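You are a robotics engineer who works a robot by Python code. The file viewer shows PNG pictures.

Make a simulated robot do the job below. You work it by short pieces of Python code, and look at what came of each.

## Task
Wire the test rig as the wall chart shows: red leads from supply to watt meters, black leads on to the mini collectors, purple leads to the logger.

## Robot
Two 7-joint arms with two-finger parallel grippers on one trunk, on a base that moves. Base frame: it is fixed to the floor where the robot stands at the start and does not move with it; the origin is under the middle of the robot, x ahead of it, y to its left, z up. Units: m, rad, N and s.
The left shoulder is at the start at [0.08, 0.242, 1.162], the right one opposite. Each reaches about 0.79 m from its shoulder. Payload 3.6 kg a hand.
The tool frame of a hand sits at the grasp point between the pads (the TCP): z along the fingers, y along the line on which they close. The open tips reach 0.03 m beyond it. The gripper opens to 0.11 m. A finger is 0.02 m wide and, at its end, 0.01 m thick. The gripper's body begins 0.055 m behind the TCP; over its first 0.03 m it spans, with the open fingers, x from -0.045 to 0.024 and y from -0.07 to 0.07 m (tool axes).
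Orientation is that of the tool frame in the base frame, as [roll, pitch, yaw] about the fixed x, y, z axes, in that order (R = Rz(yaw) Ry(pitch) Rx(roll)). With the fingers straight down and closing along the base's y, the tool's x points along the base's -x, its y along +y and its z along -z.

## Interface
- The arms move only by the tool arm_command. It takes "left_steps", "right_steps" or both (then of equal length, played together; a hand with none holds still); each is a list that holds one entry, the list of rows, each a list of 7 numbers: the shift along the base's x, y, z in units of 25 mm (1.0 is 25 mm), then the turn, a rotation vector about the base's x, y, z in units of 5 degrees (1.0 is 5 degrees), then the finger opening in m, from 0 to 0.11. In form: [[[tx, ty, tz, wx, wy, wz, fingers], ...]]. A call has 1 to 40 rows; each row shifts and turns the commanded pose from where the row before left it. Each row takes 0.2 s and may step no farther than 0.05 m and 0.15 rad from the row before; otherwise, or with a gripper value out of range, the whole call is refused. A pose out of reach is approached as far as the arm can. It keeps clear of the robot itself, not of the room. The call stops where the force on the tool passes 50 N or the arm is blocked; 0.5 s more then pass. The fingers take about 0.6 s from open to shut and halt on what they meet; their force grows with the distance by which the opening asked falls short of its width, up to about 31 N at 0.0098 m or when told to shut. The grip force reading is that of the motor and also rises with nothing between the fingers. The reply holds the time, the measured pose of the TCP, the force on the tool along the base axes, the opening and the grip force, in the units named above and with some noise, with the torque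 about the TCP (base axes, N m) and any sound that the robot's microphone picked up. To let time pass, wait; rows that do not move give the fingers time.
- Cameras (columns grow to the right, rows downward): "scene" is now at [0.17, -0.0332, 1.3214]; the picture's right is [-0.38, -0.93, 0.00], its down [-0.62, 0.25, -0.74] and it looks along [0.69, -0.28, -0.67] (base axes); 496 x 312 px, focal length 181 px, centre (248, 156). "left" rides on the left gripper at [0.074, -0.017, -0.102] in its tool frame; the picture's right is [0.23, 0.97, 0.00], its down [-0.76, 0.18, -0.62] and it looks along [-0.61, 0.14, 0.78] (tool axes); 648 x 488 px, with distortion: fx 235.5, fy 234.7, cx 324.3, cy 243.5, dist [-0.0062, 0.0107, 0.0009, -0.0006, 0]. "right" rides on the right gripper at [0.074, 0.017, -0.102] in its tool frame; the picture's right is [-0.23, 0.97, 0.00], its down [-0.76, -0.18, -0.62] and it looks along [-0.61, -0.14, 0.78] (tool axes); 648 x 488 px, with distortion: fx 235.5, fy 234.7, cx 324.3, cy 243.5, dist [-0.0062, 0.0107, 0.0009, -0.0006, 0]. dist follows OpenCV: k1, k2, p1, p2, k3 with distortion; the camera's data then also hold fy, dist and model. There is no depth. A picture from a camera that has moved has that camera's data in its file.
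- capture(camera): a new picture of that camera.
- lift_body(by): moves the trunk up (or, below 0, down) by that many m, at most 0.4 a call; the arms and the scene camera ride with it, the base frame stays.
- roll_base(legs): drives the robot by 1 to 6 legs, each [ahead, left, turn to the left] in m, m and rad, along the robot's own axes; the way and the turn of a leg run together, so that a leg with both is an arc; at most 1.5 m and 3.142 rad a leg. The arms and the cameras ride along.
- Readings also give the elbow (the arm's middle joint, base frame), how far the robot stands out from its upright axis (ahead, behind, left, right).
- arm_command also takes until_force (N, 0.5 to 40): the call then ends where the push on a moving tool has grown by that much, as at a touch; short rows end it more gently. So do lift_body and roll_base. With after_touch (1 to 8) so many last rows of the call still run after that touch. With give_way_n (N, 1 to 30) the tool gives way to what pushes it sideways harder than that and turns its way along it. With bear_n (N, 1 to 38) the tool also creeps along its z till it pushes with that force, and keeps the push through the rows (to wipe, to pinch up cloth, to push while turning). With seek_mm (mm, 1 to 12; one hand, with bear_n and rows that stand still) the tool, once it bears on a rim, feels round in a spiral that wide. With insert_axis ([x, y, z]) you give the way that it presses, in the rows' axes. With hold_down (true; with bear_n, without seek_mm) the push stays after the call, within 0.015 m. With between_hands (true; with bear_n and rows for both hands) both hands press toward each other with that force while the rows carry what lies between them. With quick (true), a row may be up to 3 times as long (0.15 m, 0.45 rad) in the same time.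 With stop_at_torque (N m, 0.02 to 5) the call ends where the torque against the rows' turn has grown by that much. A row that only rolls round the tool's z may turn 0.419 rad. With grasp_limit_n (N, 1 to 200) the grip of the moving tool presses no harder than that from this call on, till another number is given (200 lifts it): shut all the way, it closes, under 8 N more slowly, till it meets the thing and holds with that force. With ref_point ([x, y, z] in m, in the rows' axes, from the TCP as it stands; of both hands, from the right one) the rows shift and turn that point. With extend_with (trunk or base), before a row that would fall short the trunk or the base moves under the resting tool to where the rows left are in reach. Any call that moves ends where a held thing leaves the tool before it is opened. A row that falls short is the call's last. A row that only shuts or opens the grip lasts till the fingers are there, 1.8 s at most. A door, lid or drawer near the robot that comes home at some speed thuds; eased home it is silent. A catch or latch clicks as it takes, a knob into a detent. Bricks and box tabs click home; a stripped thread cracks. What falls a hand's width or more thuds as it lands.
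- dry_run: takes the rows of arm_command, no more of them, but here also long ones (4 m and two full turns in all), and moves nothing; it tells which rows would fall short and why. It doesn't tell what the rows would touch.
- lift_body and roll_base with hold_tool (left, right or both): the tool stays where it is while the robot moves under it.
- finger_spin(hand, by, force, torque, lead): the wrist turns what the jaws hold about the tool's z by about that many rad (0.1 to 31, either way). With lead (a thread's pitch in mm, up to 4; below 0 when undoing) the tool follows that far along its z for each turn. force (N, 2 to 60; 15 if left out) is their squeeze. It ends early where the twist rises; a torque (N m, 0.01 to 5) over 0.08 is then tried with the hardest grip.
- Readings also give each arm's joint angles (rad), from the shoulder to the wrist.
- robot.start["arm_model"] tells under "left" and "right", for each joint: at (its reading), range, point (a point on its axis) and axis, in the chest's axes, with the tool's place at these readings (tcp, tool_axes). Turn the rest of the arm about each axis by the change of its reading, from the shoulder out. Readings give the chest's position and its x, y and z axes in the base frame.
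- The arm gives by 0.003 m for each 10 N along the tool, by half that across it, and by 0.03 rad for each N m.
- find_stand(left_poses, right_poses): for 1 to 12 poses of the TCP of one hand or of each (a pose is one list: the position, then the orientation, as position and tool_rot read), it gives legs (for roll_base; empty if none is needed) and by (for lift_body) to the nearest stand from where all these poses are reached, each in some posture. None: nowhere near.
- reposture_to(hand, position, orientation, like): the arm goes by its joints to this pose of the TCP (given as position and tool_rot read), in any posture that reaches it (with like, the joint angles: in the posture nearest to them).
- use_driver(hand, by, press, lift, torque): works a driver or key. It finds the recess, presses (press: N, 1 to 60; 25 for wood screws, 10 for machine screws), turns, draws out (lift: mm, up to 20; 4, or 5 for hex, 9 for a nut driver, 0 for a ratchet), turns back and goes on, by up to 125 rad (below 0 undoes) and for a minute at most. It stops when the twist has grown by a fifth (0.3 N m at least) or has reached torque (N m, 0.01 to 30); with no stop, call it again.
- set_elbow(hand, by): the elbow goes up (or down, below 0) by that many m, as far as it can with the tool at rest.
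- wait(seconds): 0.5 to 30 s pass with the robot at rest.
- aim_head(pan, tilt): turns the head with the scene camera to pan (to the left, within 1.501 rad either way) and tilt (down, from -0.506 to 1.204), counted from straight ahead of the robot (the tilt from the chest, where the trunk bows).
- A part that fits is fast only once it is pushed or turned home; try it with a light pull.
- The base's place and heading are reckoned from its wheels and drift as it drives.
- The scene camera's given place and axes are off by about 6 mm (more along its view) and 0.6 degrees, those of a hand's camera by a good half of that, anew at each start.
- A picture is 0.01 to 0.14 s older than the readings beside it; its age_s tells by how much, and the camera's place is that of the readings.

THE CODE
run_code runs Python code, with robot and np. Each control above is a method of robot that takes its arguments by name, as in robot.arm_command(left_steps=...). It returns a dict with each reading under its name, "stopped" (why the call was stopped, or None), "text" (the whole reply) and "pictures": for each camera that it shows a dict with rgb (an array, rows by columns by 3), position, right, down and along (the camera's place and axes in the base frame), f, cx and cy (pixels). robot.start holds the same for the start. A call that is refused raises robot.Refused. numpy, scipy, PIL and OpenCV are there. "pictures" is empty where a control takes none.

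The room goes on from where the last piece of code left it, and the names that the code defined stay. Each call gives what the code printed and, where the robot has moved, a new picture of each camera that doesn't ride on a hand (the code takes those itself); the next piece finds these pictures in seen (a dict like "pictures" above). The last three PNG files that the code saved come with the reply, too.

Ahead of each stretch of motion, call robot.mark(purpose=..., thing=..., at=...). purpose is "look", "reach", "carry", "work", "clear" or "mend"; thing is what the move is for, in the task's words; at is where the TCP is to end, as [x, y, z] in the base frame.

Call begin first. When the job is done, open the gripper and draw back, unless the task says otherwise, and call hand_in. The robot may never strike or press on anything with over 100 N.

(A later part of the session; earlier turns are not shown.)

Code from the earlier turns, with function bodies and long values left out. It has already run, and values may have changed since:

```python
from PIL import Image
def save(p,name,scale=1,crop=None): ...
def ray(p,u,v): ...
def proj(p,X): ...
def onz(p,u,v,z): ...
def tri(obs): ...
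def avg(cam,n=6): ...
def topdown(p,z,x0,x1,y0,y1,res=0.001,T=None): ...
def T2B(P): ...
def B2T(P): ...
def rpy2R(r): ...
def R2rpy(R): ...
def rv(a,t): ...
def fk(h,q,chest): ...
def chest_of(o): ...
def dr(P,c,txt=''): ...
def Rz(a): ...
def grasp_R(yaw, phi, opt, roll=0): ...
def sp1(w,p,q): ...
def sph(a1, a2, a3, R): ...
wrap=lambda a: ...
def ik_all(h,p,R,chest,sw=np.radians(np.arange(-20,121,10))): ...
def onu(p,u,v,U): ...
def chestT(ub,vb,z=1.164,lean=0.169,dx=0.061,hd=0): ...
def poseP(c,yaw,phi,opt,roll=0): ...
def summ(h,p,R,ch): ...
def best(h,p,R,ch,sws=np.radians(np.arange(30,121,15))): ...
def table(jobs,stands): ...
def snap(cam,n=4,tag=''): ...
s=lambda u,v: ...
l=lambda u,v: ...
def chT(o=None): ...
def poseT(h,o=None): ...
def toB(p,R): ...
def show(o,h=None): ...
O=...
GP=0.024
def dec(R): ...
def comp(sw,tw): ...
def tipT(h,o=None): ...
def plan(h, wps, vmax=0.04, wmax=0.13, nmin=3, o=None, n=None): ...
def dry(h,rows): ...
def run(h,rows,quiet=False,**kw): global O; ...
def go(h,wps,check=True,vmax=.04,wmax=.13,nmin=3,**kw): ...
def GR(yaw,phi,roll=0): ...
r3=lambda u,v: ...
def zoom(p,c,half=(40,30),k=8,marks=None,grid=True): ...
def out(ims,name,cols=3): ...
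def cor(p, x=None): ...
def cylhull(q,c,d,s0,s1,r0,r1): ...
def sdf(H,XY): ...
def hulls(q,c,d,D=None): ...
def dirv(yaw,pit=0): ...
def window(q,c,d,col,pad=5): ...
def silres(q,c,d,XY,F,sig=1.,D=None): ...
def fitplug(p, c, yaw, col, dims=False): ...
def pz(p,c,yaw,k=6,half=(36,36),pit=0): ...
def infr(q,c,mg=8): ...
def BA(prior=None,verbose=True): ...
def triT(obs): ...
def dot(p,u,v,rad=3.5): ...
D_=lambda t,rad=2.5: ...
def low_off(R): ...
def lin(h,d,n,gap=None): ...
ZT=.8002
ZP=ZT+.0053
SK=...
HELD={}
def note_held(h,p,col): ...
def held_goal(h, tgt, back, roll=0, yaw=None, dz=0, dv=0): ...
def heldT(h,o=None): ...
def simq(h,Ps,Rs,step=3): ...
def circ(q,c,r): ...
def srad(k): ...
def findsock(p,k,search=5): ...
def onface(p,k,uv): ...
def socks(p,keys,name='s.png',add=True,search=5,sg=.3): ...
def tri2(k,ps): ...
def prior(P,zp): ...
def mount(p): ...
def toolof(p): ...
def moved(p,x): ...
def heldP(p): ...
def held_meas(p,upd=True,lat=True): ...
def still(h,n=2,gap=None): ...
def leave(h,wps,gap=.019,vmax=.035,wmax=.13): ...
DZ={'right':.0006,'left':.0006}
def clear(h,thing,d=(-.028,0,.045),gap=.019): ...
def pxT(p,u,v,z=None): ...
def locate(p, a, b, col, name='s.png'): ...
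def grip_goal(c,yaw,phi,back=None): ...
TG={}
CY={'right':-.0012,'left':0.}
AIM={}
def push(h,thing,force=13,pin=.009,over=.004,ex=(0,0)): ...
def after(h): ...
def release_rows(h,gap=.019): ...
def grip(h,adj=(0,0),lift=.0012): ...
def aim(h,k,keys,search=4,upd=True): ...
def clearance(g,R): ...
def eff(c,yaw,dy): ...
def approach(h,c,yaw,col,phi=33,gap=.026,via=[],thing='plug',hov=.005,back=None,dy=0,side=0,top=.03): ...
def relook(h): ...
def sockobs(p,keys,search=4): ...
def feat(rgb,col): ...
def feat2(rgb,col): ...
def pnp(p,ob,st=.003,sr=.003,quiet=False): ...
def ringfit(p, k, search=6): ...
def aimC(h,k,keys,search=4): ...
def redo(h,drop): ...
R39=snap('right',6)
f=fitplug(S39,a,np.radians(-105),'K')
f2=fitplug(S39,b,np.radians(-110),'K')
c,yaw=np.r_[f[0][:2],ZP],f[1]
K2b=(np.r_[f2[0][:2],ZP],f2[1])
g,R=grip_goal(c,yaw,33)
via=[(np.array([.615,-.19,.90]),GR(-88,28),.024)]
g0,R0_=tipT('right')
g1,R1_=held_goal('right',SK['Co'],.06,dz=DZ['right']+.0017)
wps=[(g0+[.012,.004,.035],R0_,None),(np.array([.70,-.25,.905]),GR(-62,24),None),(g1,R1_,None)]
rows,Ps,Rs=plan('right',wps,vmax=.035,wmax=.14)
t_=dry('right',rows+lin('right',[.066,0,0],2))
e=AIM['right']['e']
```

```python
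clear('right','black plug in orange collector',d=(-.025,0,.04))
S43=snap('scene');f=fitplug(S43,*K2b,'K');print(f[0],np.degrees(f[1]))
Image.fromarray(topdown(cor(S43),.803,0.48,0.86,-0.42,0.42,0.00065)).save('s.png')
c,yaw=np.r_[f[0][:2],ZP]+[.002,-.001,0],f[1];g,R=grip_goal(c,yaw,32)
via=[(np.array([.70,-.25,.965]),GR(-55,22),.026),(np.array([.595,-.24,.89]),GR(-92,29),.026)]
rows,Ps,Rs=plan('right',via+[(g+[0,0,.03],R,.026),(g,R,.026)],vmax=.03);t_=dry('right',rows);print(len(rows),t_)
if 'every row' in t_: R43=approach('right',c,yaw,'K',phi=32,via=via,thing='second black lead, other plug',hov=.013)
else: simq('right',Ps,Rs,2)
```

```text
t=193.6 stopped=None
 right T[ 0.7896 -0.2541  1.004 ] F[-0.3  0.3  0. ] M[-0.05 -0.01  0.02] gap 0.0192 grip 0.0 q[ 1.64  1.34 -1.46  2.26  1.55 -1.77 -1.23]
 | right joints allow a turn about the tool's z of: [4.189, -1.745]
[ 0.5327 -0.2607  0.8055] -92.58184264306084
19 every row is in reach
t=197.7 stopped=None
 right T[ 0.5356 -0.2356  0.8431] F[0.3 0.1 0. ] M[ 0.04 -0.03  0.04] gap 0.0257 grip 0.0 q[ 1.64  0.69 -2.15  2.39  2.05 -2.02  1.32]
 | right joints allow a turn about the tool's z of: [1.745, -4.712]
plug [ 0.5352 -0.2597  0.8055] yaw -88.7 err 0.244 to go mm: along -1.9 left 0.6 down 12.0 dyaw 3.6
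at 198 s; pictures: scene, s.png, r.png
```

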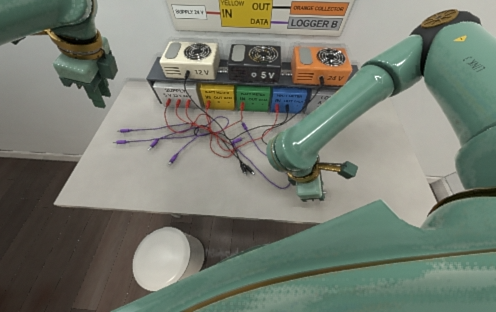

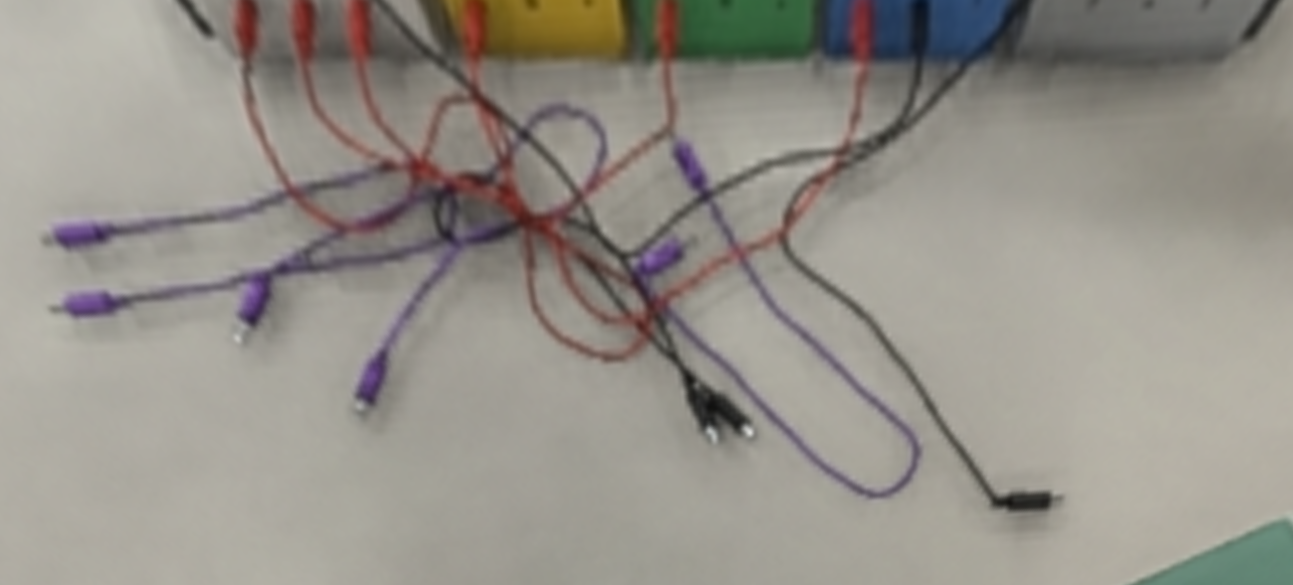

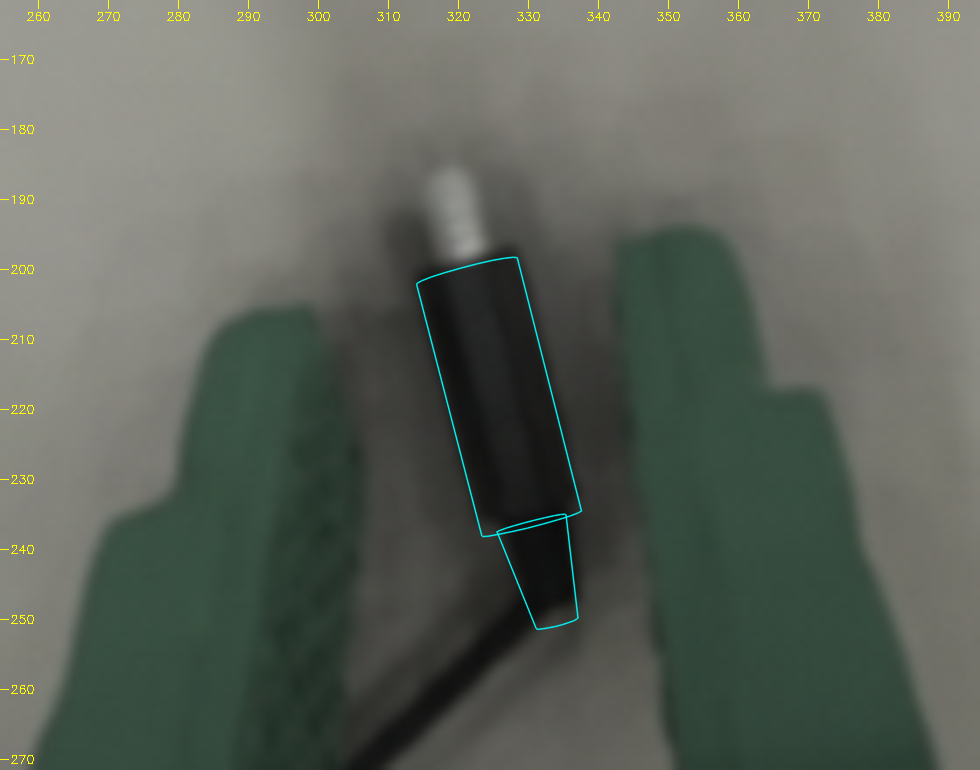

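```python
R44=grip('right',adj=(.0013,0))
def curve3(pA,ptsA,pB,ptsB):
    B=np.array(ptsB,float);t=np.linspace(0,len(B)-1,200);B=np.stack([np.interp(t,np.arange(len(B)),B[:,i]) for i in(0,1)],1);o_=[]
    qa,qb=cor(pA),cor(pB)
    for a in ptsA:
        X,e=min((tri([(qa,*a),(qb,*b)]) for b in B),key=lambda x:x[1][0]+(9 if x[0][2]<.79 or x[0][2]>.96 else 0));o_.append(X);print(X,round(e[0]*1000,1))
    return np.array(o_)
q=cor(S43);sp=[proj(q,[.86-r_*.00065,.42-c_*.00065,.803])[0] for c_,r_ in((378,0),(470,80),(525,135),(575,188),(602,235),(630,255))]
sp=[proj(q,SK['Cc']-[.037,0,0])[0],(185,86)]+sp
CC=curve3(R39,[(60+u/2.6,10+v/2.6) for u,v in((330,714),(380,715),(440,698),(500,665),(540,638),(645,545),(700,512))],S43,sp)
save(S43,'s.png',10,(160,60,290,160))
```

```text
t=201.0 stopped=None
 right T[ 0.5357 -0.232   0.8323] F[ 0.1 -0.7  0.1] M[-0.03  0.   -0.01] gap 0.01 grip 31.0 q[ 1.6   0.67 -2.15  2.37  2.01 -2.05  1.31]
 | right joints allow a turn about the tool's z of: [1.745, -4.712] | a touch in row 11; it went on from row 13
tips over table (camera) 0.0016
in hand: along,lateral change mm [ 1.35 -0.61] c [ 0.0105 -0.001   0.0371] px [320.4 193.8]
[0.7928 0.1428 0.942 ] 0.0
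[0.7791 0.1405 0.9359] 0.1
[0.764  0.1314 0.9261] 0.1
[0.7519 0.1214 0.9065] 0.2
[0.7418 0.1065 0.9018] 0.3
[0.7194 0.0635 0.8713] 0.1
[0.7038 0.0434 0.8606] 0.1
at 201 s; pictures: scene, l.png, s.png
```

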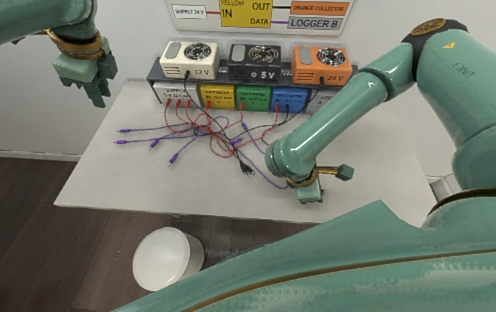

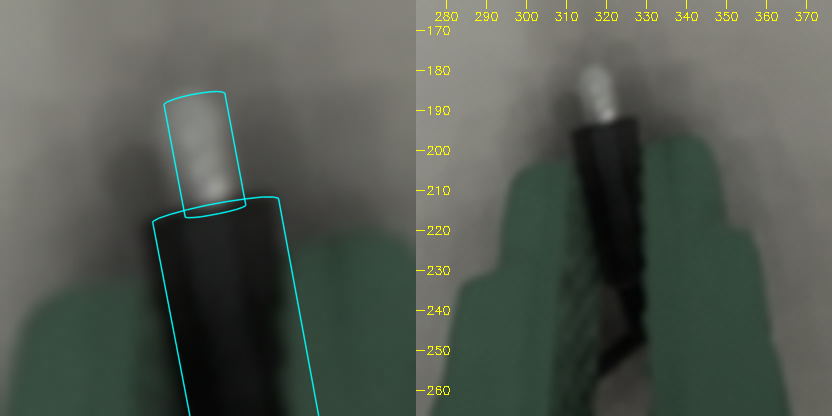

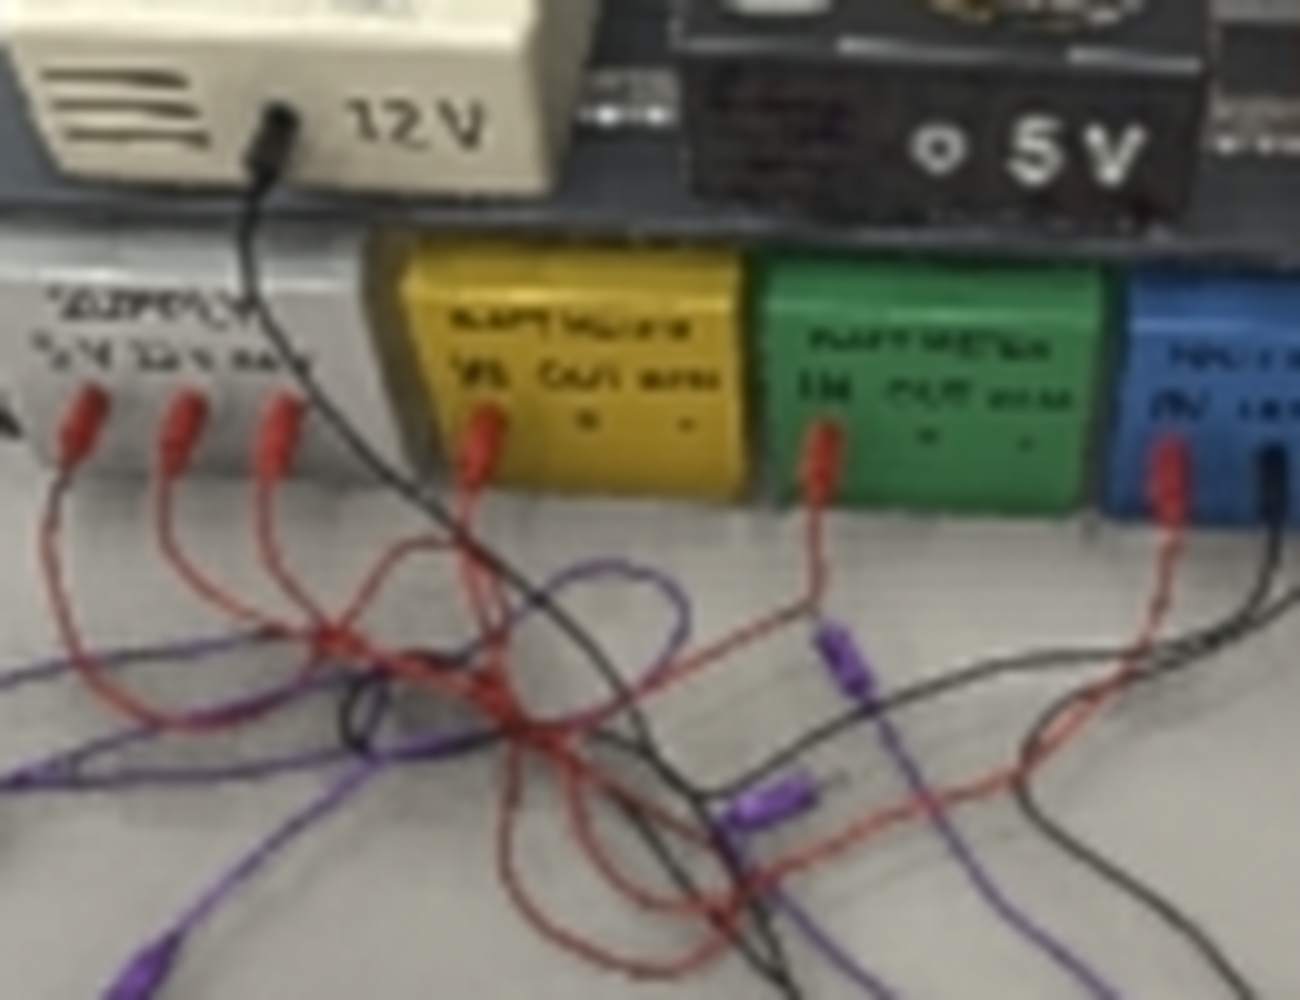

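```python
g0,R0_=tipT('right');g1,R1_=held_goal('right',SK['YO'],.038,roll=10,dz=DZ['right']+.0015)
wps=[(g0+[.012,.008,.035],R0_,None),(np.array([.66,-.07,.895]),GR(-55,22),None),(np.array([.745,.035,.895]),GR(-8,30,8),None),(g1,R1_,None)]
rows,Ps,Rs=plan('right',wps,vmax=.03,wmax=.14);t_=dry('right',rows+lin('right',[.046,0,0],2));print(len(rows),t_)
if 'every row' in t_:
    robot.mark(purpose='carry',thing='black lead to yellow watt meter OUT',at=T2B(g1-GP*R1_[:,2]).tolist())
    run('right',rows)
    R45=aim('right','YO','*S24 *YI YO YD *GI GO')
else: simq('right',Ps,Rs,2)
```

```text
19 every row is in reach
t=205.2 stopped=None
 right T[0.7562 0.0586 0.8648] F[0.3 0.1 0.4] M[0.02 0.   0.02] gap 0.0099 grip 30.1 q[ 1.31  0.35 -1.46  1.65  1.15 -1.79 -0.81]
 | right joints allow a turn about the tool's z of: [4.712, -2.269]
in hand: along,lateral change mm [-0.21  0.95] c [ 0.0104 -0.001   0.0369] px [320.4 194.1]
pnp shift mm [ 1.6 -0.4 -3.5] rot [ 0.0045 -0.0001  0.0029] res {'YO': [-0.2, 0.1], 'YD': [0.4, -0.3], 'GO': [-0.1, 0.0], 'S24m': [-1.1, 0.8], 'YIm': [0.8, 1.0], 'GIm': [1.3, 0.0]}
['YO', 'YD', 'GO', 'S24m', 'YIm', 'GIm'] plug - socket mm [-39.6  -0.6  -3.7] dir [ 1.     -0.0033 -0.002 ] (raw [-41.1  -0.9  -0.4] )
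at 205 s; pictures: scene, r.png
```

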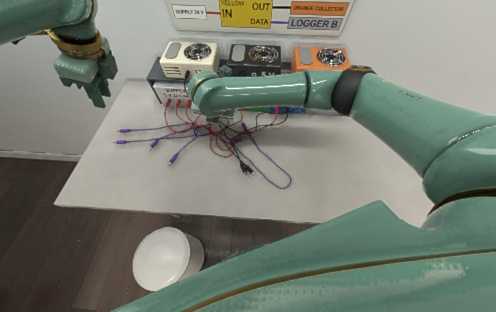

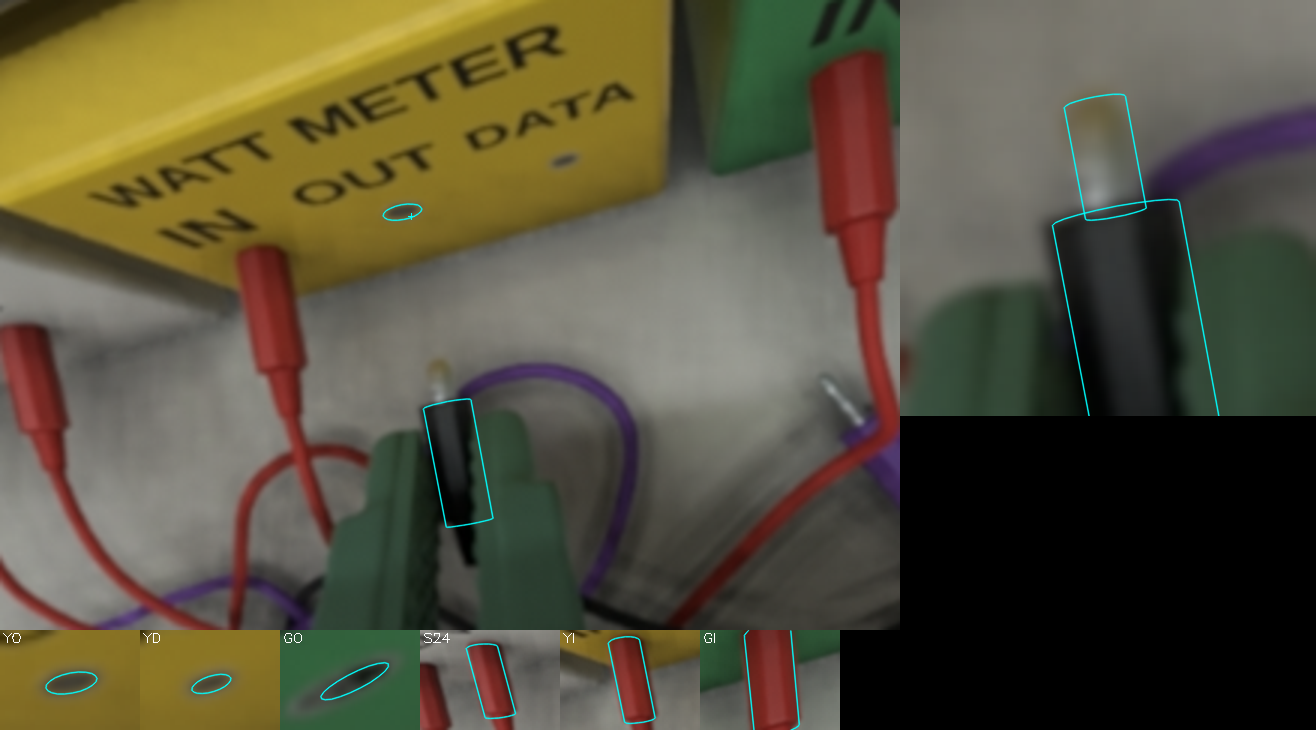

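```python
redo('right',['GO'])
e=AIM['right']['e']
if abs(e[1])<.004 and abs(e[2])<.004: push('right','black plug into yellow watt meter OUT',force=14,over=.006,ex=(-.0006,0));
```

```text
pnp shift mm [ 0.9 -0.  -1.7] rot [ 0.     -0.0001  0.0008] res {'YO': [-0.0, 0.0], 'YD': [0.0, -0.1], 'S24m': [-0.3, 0.5], 'YIm': [1.4, 0.6], 'GIm': [-0.6, 0.1]}
[-40.2  -0.9  -2.1] [-40.2  -0.8  -2.1]
t=209.1 stopped=None
 right T[0.797  0.0598 0.8653] F[-14.5  -2.8   0.2] M[0.04 0.31 0.  ] gap 0.01 grip 30.8 q[ 1.34  0.35 -1.43  1.5   1.15 -1.67 -0.98]
 | right joints allow a turn about the tool's z of: [4.887, -2.094] | heard: snap
in hand: along,lateral change mm [ 0.82 -0.38] c [ 0.0111 -0.0014  0.0374] px [319.6 193. ]
plug - socket now mm [0.7 0.7 1.8] dir [ 0.9998 -0.0019 -0.0186]
at 209 s; pictures: scene, l.png
```

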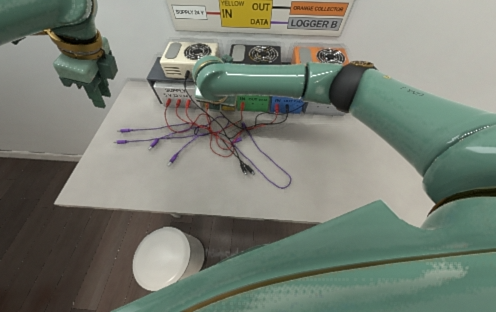

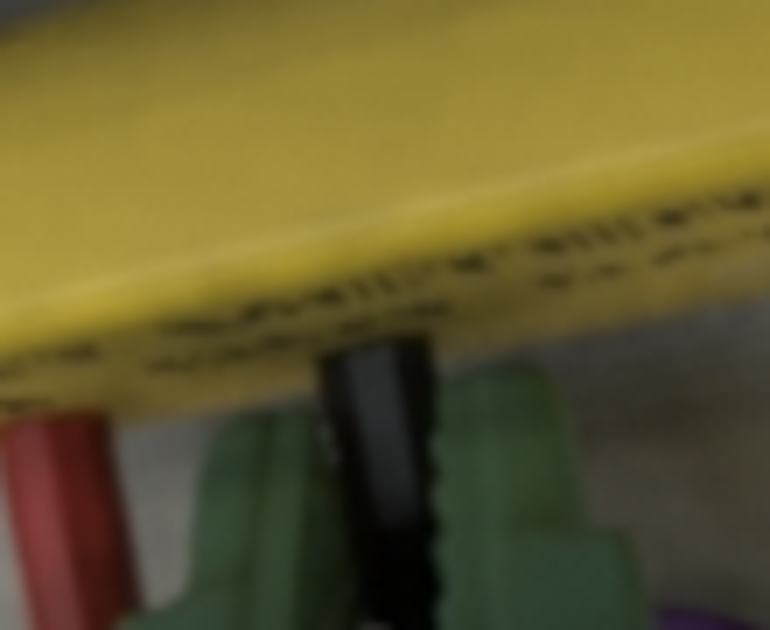

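```python
clear('right','black plug in yellow watt meter OUT',d=(-.025,-.008,.055),gap=.018)
S46=snap('scene',8)
q=cor(moved(R39,np.array([0,0,-.0018,0,0,0])))
m2=lambda c_,r_:np.array([.84-r_*.0004,.14-c_*.0004,ZP])
K1={}
for k,a,b in(('a',(507,648),(468,603)),('b',(451,652),(428,597))):
    A,B=m2(*a),m2(*b);f=fitplug(R39,A,np.arctan2(*(A-B)[1::-1]),'K');K1[k]=(f[0],f[1]);print(k,f[0],np.degrees(f[1]),f[2],np.degrees(np.arctan2(*(A-B)[1::-1])))
out([pz(R39,*K1['a'],9,(35,25)),pz(R39,*K1['b'],9,(35,25))],'l.png')
Image.fromarray(topdown(cor(S46),.803,0.48,0.86,-0.42,0.42,0.00065)).save('s.png')
for phi in(31,22):
    g,R=grip_goal(*K1['a'],phi);rows,Ps,Rs=plan('right',[(np.array([.68,0,.93]),GR(-65,15),.024),(g+[0,0,.05],R,.024),(g,R,.024)]);print(phi,dry('right',rows));simq('right',Ps,Rs,4)
```

```text
t=212.3 stopped=None
 right T[0.7774 0.0505 0.9225] F[-1.  -0.2  0. ] M[0.01 0.   0.01] gap 0.0179 grip 0.1 q[ 1.41  0.4  -1.4   1.69  1.29 -1.86 -0.84]
 | right joints allow a turn about the tool's z of: [4.712, -2.269]
a [ 0.5892 -0.0567  0.8055] -124.6277159240433 0.3517805905926192 -139.08561677997488
b [ 0.5894 -0.0447  0.8055] -144.69166478324914 0.3159572079475373 -157.30620505490768
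31 every row is in reach
0 [0.777 0.05  0.922] sw 30-130 [ 1.6   0.4  -1.65  1.69  1.36 -1.68 -0.78] 0.81
4 [0.741 0.035 0.944] sw 50-130 [ 1.67  0.37 -1.62  1.71  1.71 -1.93 -0.35] 0.77
8 [0.697 0.015 0.953] sw 70-130 [ 1.83  0.32 -1.76  1.69  2.11 -1.96  0.18] 0.72
12 [ 0.659 -0.004  0.95 ] sw 80-130 [ 1.82  0.3  -1.77  1.68  2.38 -2.08  0.72] 0.48
16 [ 0.624 -0.023  0.929] sw 80-130 [ 1.77  0.3  -1.8   1.67  2.56 -2.1   1.21] 0.31
20 [ 0.605 -0.034  0.838] sw 70-130 [ 1.47  0.29 -1.73  1.55  2.43 -2.15  1.49] 0.44
21 [ 0.605 -0.034  0.831] sw 70-130 [ 1.46  0.29 -1.74  1.54  2.41 -2.14  1.47] 0.46
22 every row is in reach
0 [0.777 0.05  0.922] sw 30-130 [ 1.6   0.4  -1.65  1.69  1.36 -1.68 -0.78] 0.81
4 [0.743 0.036 0.944] sw 50-130 [ 1.67  0.36 -1.62  1.68  1.73 -1.94 -0.36] 0.76
8 [0.699 0.017 0.953] sw 70-130 [ 1.83  0.3  -1.76  1.67  2.12 -1.99  0.16] 0.71
12 [ 0.659 -0.004  0.95 ] sw 80-130 [ 1.83  0.32 -1.77  1.71  2.34 -2.03  0.7 ] 0.53
16 [ 0.623 -0.025  0.929] sw 70-130 [ 1.79  0.36 -1.8   1.77  2.42 -1.98  1.19] 0.44
20 [ 0.603 -0.037  0.839] sw 60-130 [ 1.49  0.37 -1.73  1.72  2.23 -1.98  1.47] 0.63
21 [ 0.603 -0.037  0.832] sw 60-130 [ 1.48  0.37 -1.74  1.7   2.21 -1.97  1.45] 0.65
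at 212 s; pictures: scene, l.png, s.png
```

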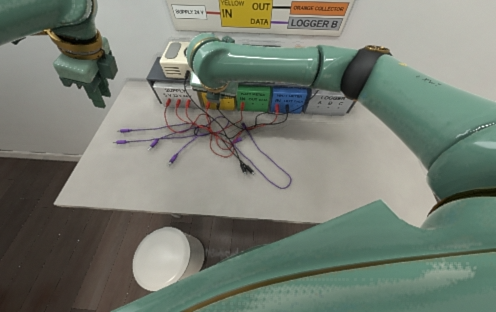

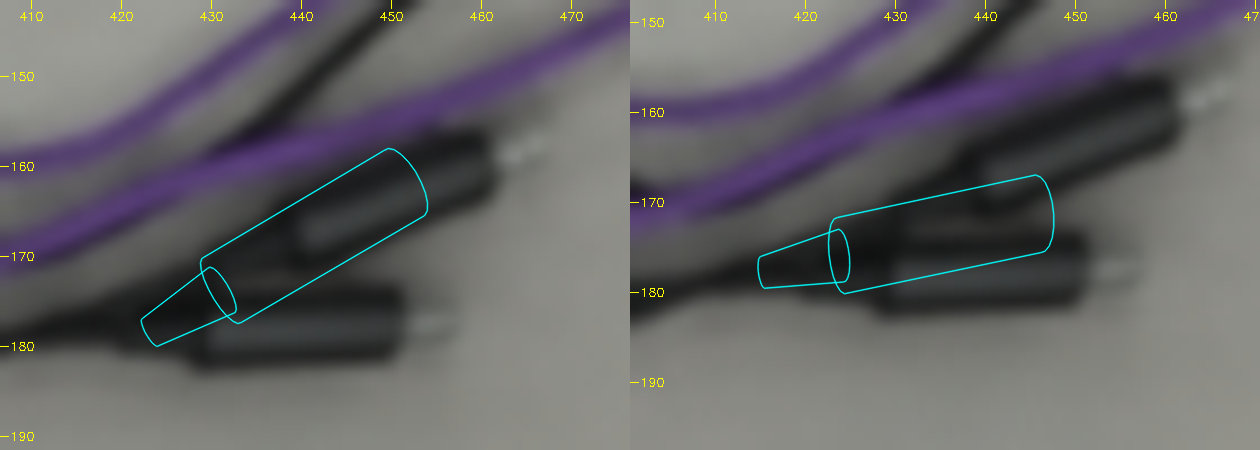

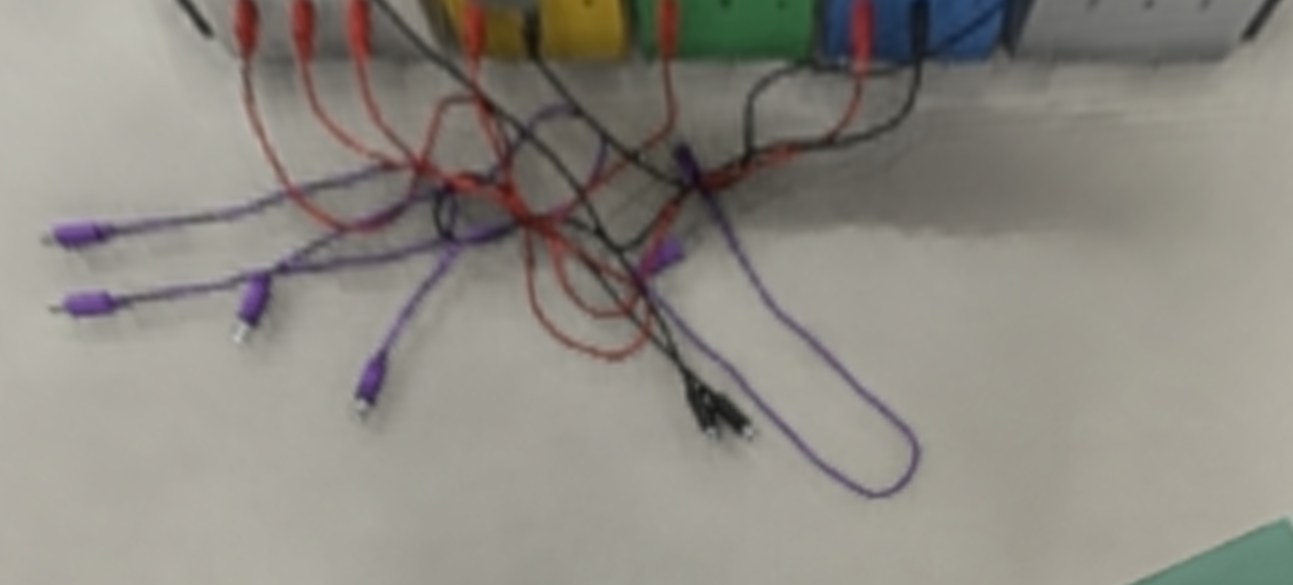

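```python
ca,ya=np.array([.5812,-.0632,ZP]),np.radians(-139);R=GR(-139,31);g=ca+dirv(ya)*.006;g[2]=ZT-low_off(R)
robot.mark(purpose='reach',thing='third black lead, plug',at=T2B(g-GP*R[:,2]).tolist())
go('right',[(np.array([.68,-.005,.93]),GR(-65,18),.018),(g+[0,0,.05],R,.014),(g+[0,0,.016],R,.014)],vmax=.03,wmax=.14)
R47=snap('right',6)
p=dict(R47);p['rgb']=(255*(R47['rgb']/255.)**.6).astype(np.uint8);out([zoom(p,(330,225),(70,60),8)],'r.png')
```

```text
t=217.2 stopped=None
 right T[ 0.5859 -0.0592  0.846 ] F[0.  0.3 0.7] M[-0.01  0.02 -0.02] gap 0.0145 grip 0.0 q[ 1.68  0.37 -2.    1.7   2.45 -1.71  1.45]
 | right joints allow a turn about the tool's z of: [2.094, -5.236]
at 217 s; pictures: scene, r.png
```

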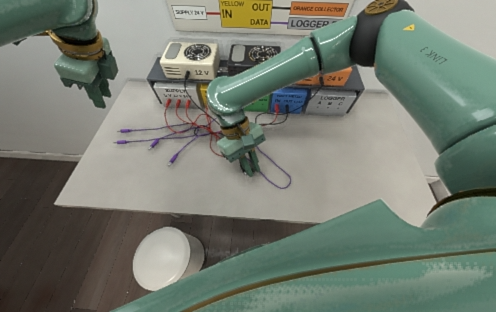

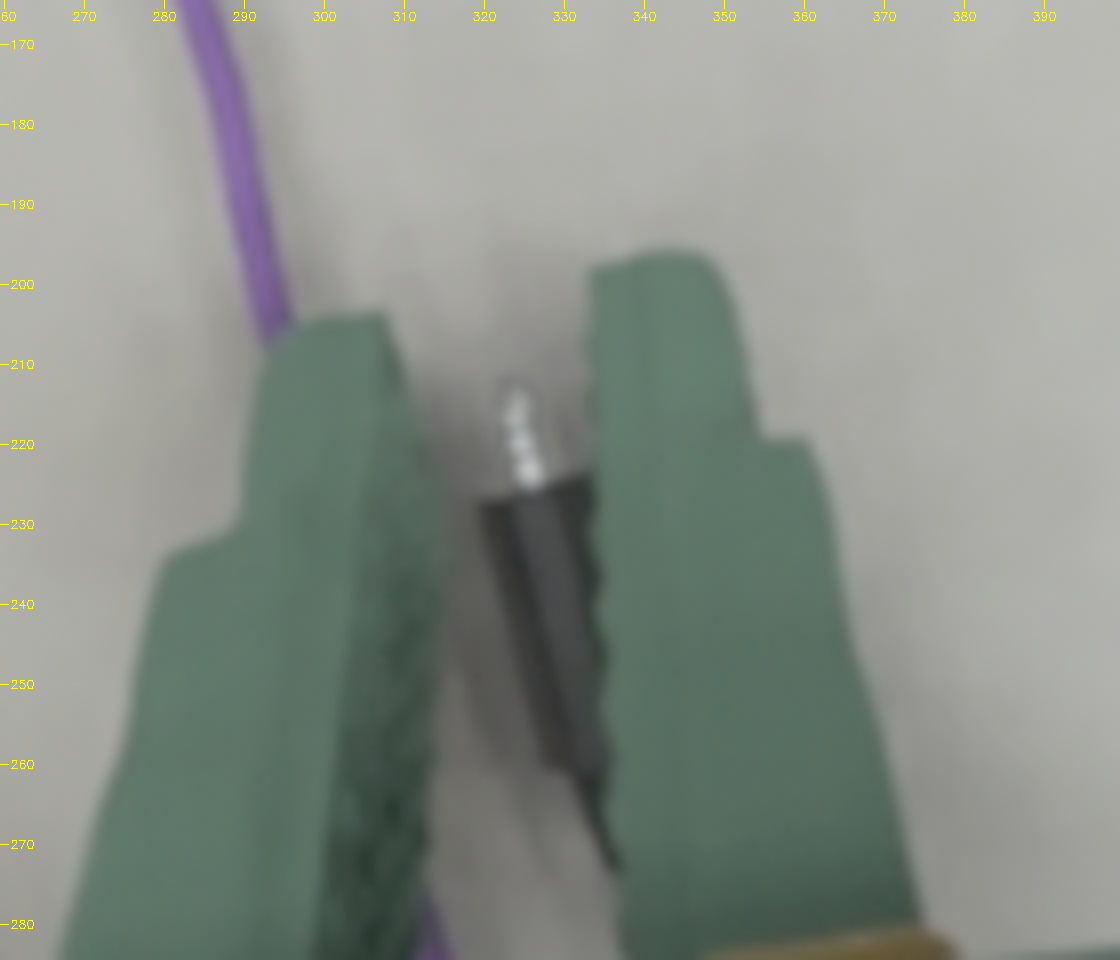

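```python
pp=moved(R47,np.array([0,0,-.001,0,0,0]))
A=pxT(pp,326.3,226.3);B=pxT(pp,334.6,259);ya=np.arctan2(*(A-B)[1::-1]);t,R=toolof(pp);g=t+GP*R[:,2];yh=np.arctan2(R[1,0],R[0,0])
d=A-g-R[:,1]*CY['right'];print(A,np.degrees(ya),np.degrees(yh),'along %.1f left %.1f'%(d@dirv(yh)*1e3,d@dirv(yh+np.pi/2)*1e3),'tips',g[2]+low_off(R)-ZT)
a1,a2,b1,b2=pxT(R39,461,159.5),pxT(R39,440,167),pxT(R39,451,177.5),pxT(R39,429,179)
ya0=np.arctan2(*(a1-a2)[1::-1]);print(a1,np.degrees(ya0),b1,np.degrees(np.arctan2(*(b1-b2)[1::-1])),'b rel a: along,left',(b1-a1)@dirv(yh),(b1-a1)@dirv(yh+np.pi/2),(b2-a1)@dirv(yh),(b2-a1)@dirv(yh+np.pi/2))
for u,v in((284,166),(293,205),(314,281)): x=pxT(pp,u,v,.802)-A;print('purple',x@dirv(yh),x@dirv(yh+np.pi/2))
```

```text
[ 0.5822 -0.0657  0.8055] -135.453469859842 -138.60978350031064 along -6.2 left 1.5 tips 0.013144602208350342
[ 0.5803 -0.0633  0.8055] -136.67771081732897 [ 0.5797 -0.0408  0.8055] -152.90432217706055 b rel a: along,left -0.014410730051019432 -0.017301534243839813 -0.039781029985639156 -0.010837301185084317
purple 0.047800993413087814 0.021767932321032038
purple 0.01959757865812691 0.021213791739294822
purple -0.038919633397781754 0.017460437132517652
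at 217 s; pictures: none, as the robot has not moved
```

```python
fw,lf=dirv(yh),dirv(yh+np.pi/2)
# low corner is 5.5 mm behind the grip point; now 0.7 mm ahead of the shoulder
rows=lin('right',fw*-.002+lf*.0013+[0,0,-.002],1,.0145)+lin('right',[0,0,-.0095],3,.0145)
robot.mark(purpose='reach',thing='third black lead, plug',at=T2B(t+fw*-.021+[0,0,-.013]).tolist())
run('right',rows,until_force=3)
if O['stopped'] is None:
    rows=lin('right',fw*-.0075,2,.0145)+lin('right',lf*-.004,1,.0225)+lin('right',lf*-.004+fw*-.001,1,.031)+lin('right',fw*-.003,1,.031)+lin('right',lf*.004+fw*-.003,1,.024)+lin('right',lf*.004+fw*-.004,1,.017)
    run('right',rows)
R48=snap('right',6)
p=dict(R48);p['rgb']=(255*(R48['rgb']/255.)**.6).astype(np.uint8);out([zoom(p,(330,225),(70,60),8)],'r.png')
t,R=toolof(R48);print((t+GP*R[:,2])[2]+low_off(R)-ZT)
```

```text
t=218.4 stopped=None
 right T[ 0.5892 -0.0571  0.8339] F[-0.8 -0.9  0.5] M[-0.02 -0.01  0.01] gap 0.0145 grip 0.1 q[ 1.65  0.36 -2.    1.68  2.42 -1.71  1.43]
 | right joints allow a turn about the tool's z of: [2.094, -5.236]
t=220.3 stopped=None
 right T[ 0.6034 -0.0465  0.8346] F[-0.4  0.9 -0.3] M[ 0.   -0.01 -0.03] gap 0.0169 grip 0.0 q[ 1.65  0.33 -2.    1.59  2.46 -1.74  1.4 ]
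 | right joints allow a turn about the tool's z of: [2.094, -5.061]
0.004365160924273415
at 221 s; pictures: scene, r.png
```

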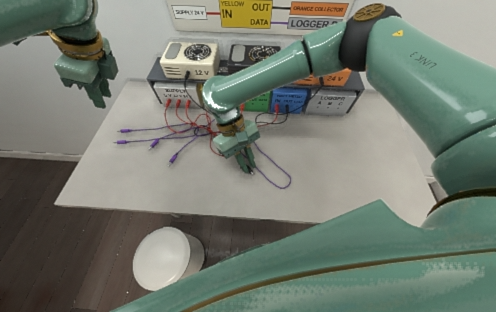

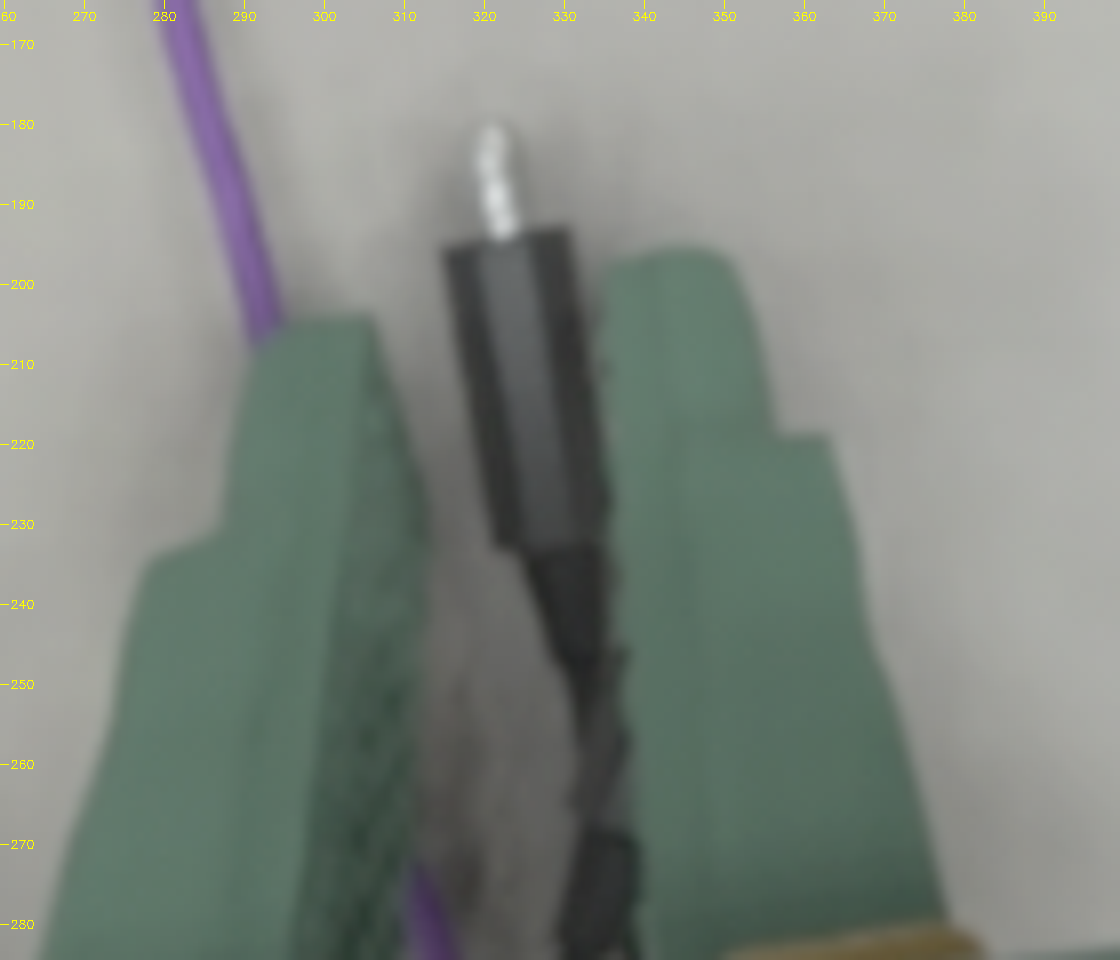

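```python
TG['right']=dict(pic=R48,col='K',dyaw=0,d=R[:,1]*CY['right']+fw*.0006+lf*-.0003+[0,0,-.0036])
R49=grip('right')
p=dict(R49);p['rgb']=(255*(R49['rgb']/255.)**.6).astype(np.uint8);out([zoom(p,(330,225),(70,60),7)],'r.png')
S49=snap('scene',6);save(S49,'s.png',9,(180,95,310,195))
```

```text
t=222.8 stopped=None
 right T[ 0.6021 -0.0466  0.8342] F[ 0.4  0.5 -0.1] M[ 0.   -0.03  0.01] gap 0.0099 grip 31.0 q[ 1.65  0.33 -2.    1.59  2.46 -1.74  1.4 ]
 | right joints allow a turn about the tool's z of: [2.094, -5.061] | a touch in row 5; it went on from row 10
tips over table (camera) 0.0037
in hand: along,lateral change mm [ 0.87 -0.47] c [ 0.0103 -0.001   0.0366] px [320.4 194.4]
at 223 s; pictures: scene, l.png, r.png, s.png
```

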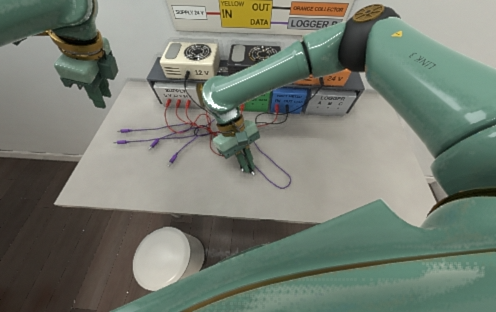

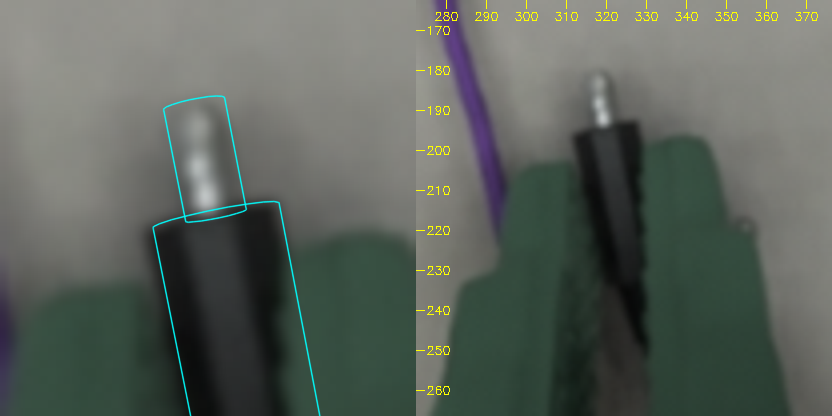

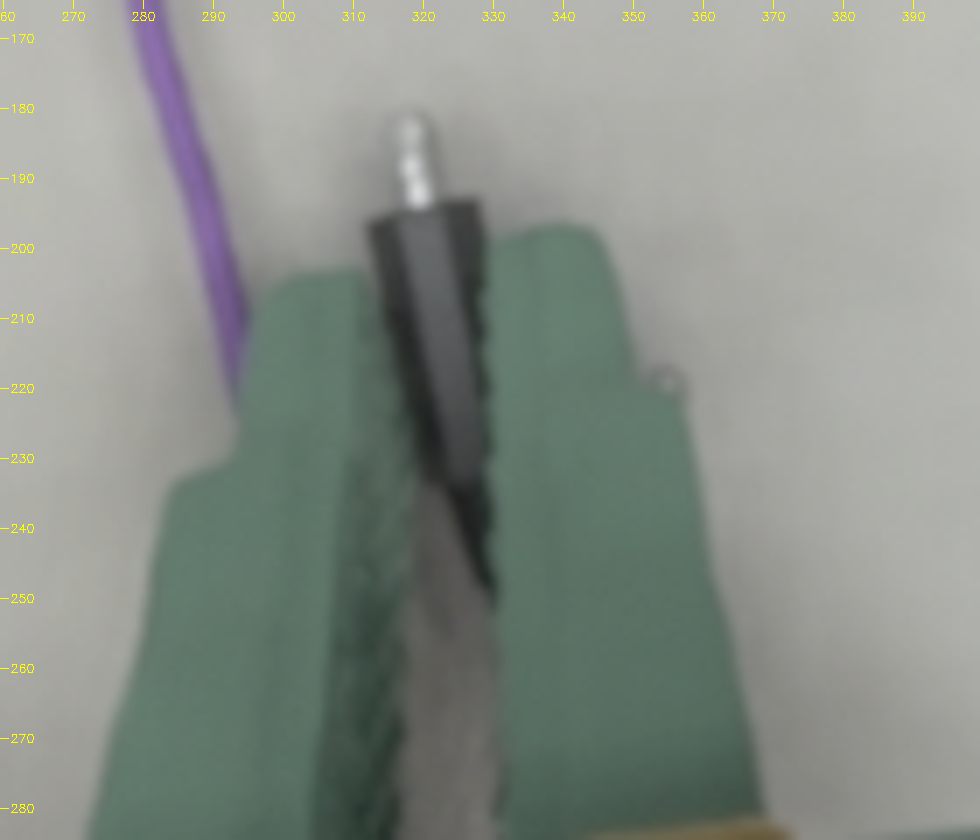

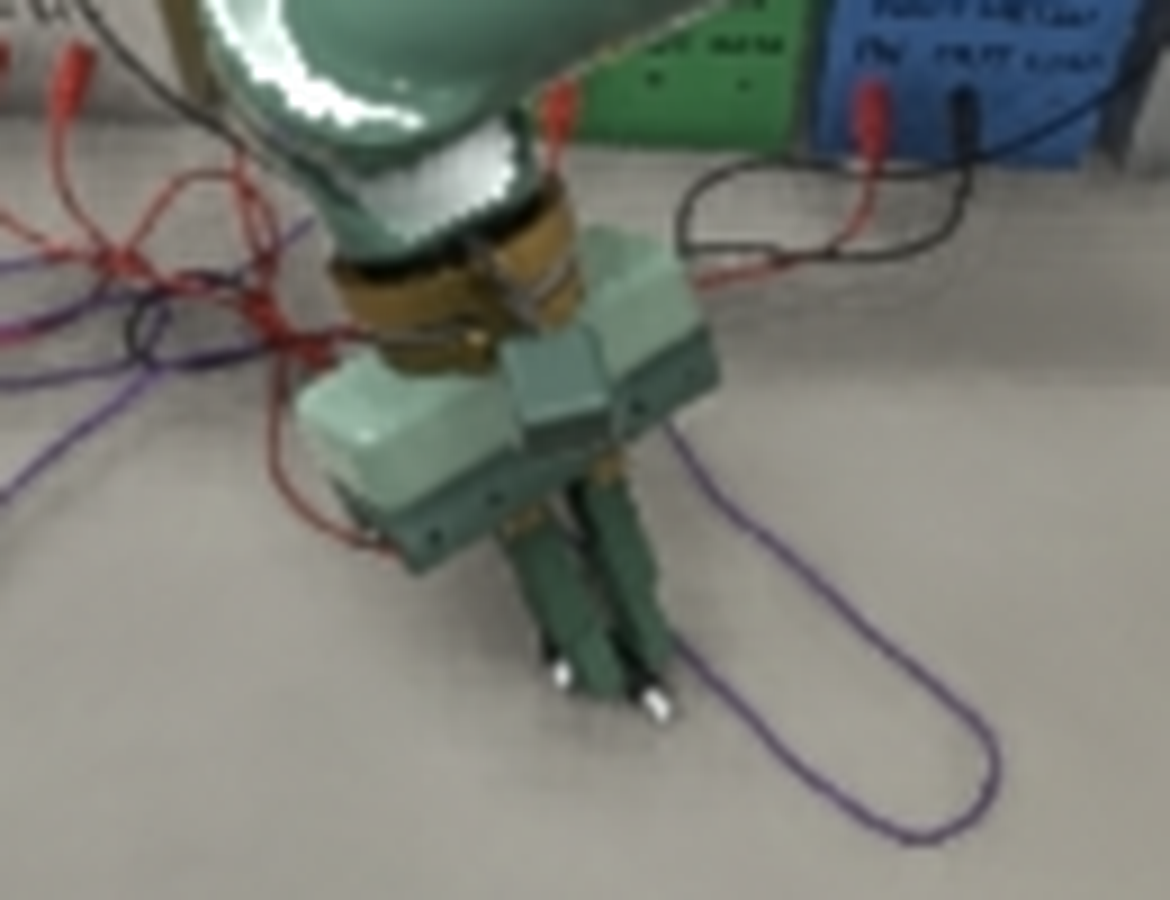

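```python
robot.mark(purpose='mend',thing='third black lead, plug',at=T2B(poseT('right')[0]+fw*.015+[0,0,-.003]).tolist())
rows=lin('right',fw*.015+lf*-.003,2,0.)+still('right',1,.014)
run('right',rows,quiet=True)
TG['right']=dict(pic=R48,col='K',dyaw=0,d=R[:,1]*CY['right']+fw*.0006+[0,0,-.003])
R50=grip('right')
p=dict(R50);p['rgb']=(255*(R50['rgb']/255.)**.6).astype(np.uint8);out([zoom(p,(330,225),(70,60),7)],'r.png')
```

```text
t=226.1 stopped=None
 right T[ 0.5893 -0.0538  0.8304] F[-0.1 -0.1  0.1] M[0.01 0.   0.01] gap 0.0099 grip 30.9 q[ 1.65  0.35 -2.    1.65  2.43 -1.71  1.43]
 | right joints allow a turn about the tool's z of: [2.094, -5.236] | a touch in row 6; it went on from row 10
tips over table (camera) 0.0003
in hand: along,lateral change mm [ 5.1  -0.75] c [ 0.014  -0.001   0.0388] px [319.1 187.8]
at 226 s; pictures: scene, l.png, r.png
```

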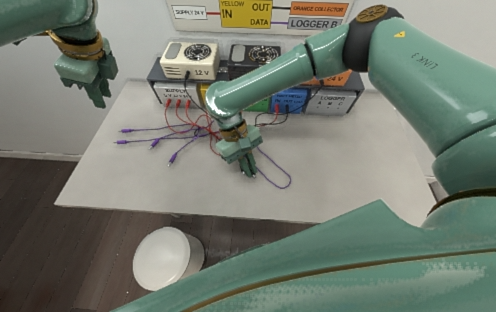

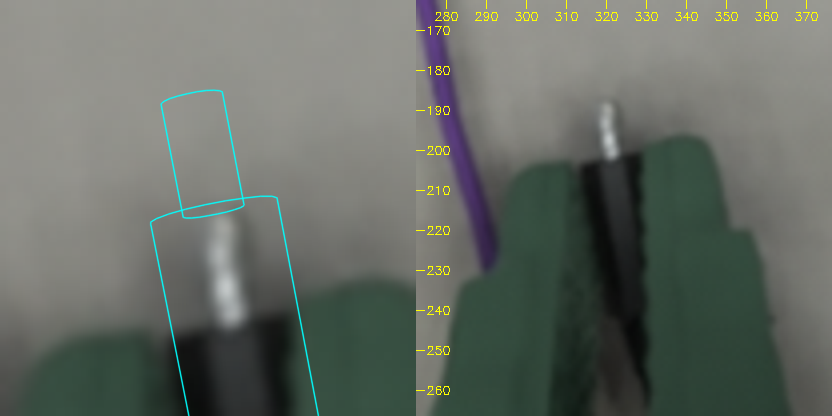

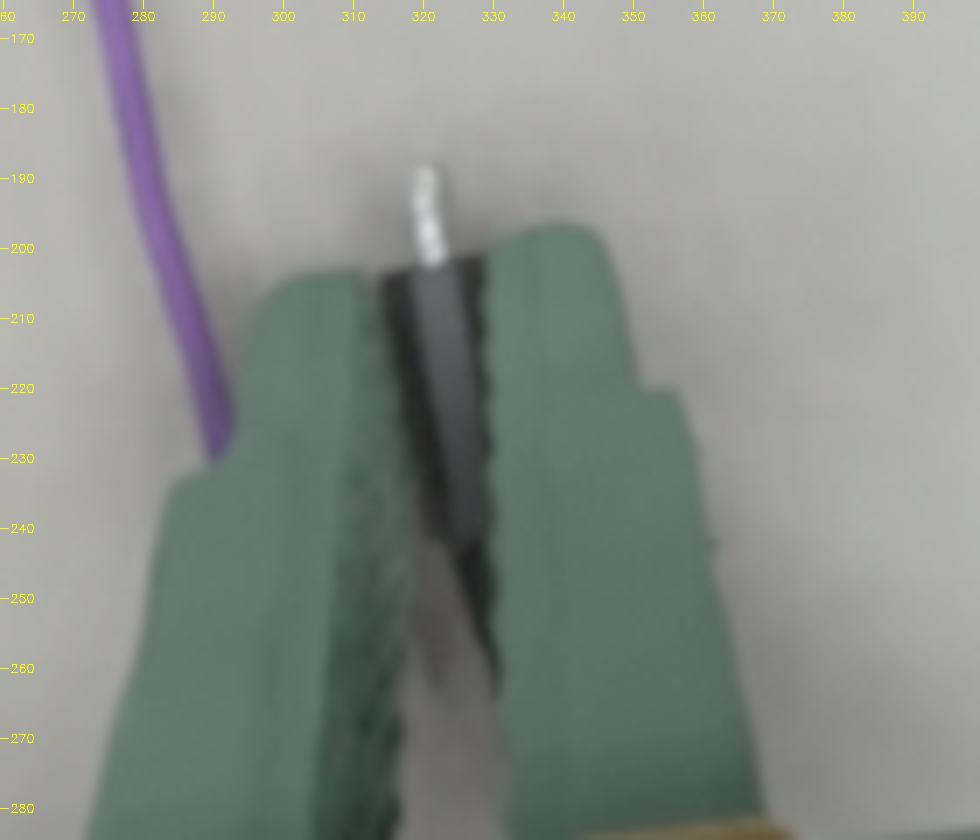

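```python
robot.mark(purpose='mend',thing='third black lead, plug',at=T2B(poseT('right')[0]+fw*-.0058).tolist())
run('right',still('right',1,.0145)+lin('right',fw*-.0058,1,.0145)+still('right',1,.0145)+still('right',1,0.))
R51=snap('right',4);t,R=toolof(R51);yaw=np.arctan2(R[1,0],R[0,0]);g=t+GP*R[:,2];print(g[2]+low_off(R)-ZT)
c=g+dirv(yaw)*.0145;c[2]=g[2]+low_off(R)-.0004+.0053
HELD['right']=dict(c=R.T@(c-t),d=R.T@dirv(yaw),pic=R51,col='K');HELD['right']['c'][1]=CY['right']
out([held_meas(R51,lat=False),zoom(R51,(325,215),(52,52),4)],'l.png')
S51=snap('scene',6);Image.fromarray(topdown(cor(S51),.803,0.48,0.86,-0.42,0.42,0.00065)).save('s.png')
```

```text
t=227.8 stopped=None
 right T[ 0.5946 -0.0507  0.8316] F[ 0.   0.9 -0.2] M[0. 0. 0.] gap 0.0099 grip 31.0 q[ 1.65  0.34 -2.    1.63  2.44 -1.72  1.42]
 | right joints allow a turn about the tool's z of: [2.094, -5.061]
-0.00028018681184371896
in hand: along,lateral change mm [ 1.01 -0.6 ] c [ 0.0104 -0.001   0.0367] px [320.4 194.2]
at 228 s; pictures: scene, l.png, s.png
```

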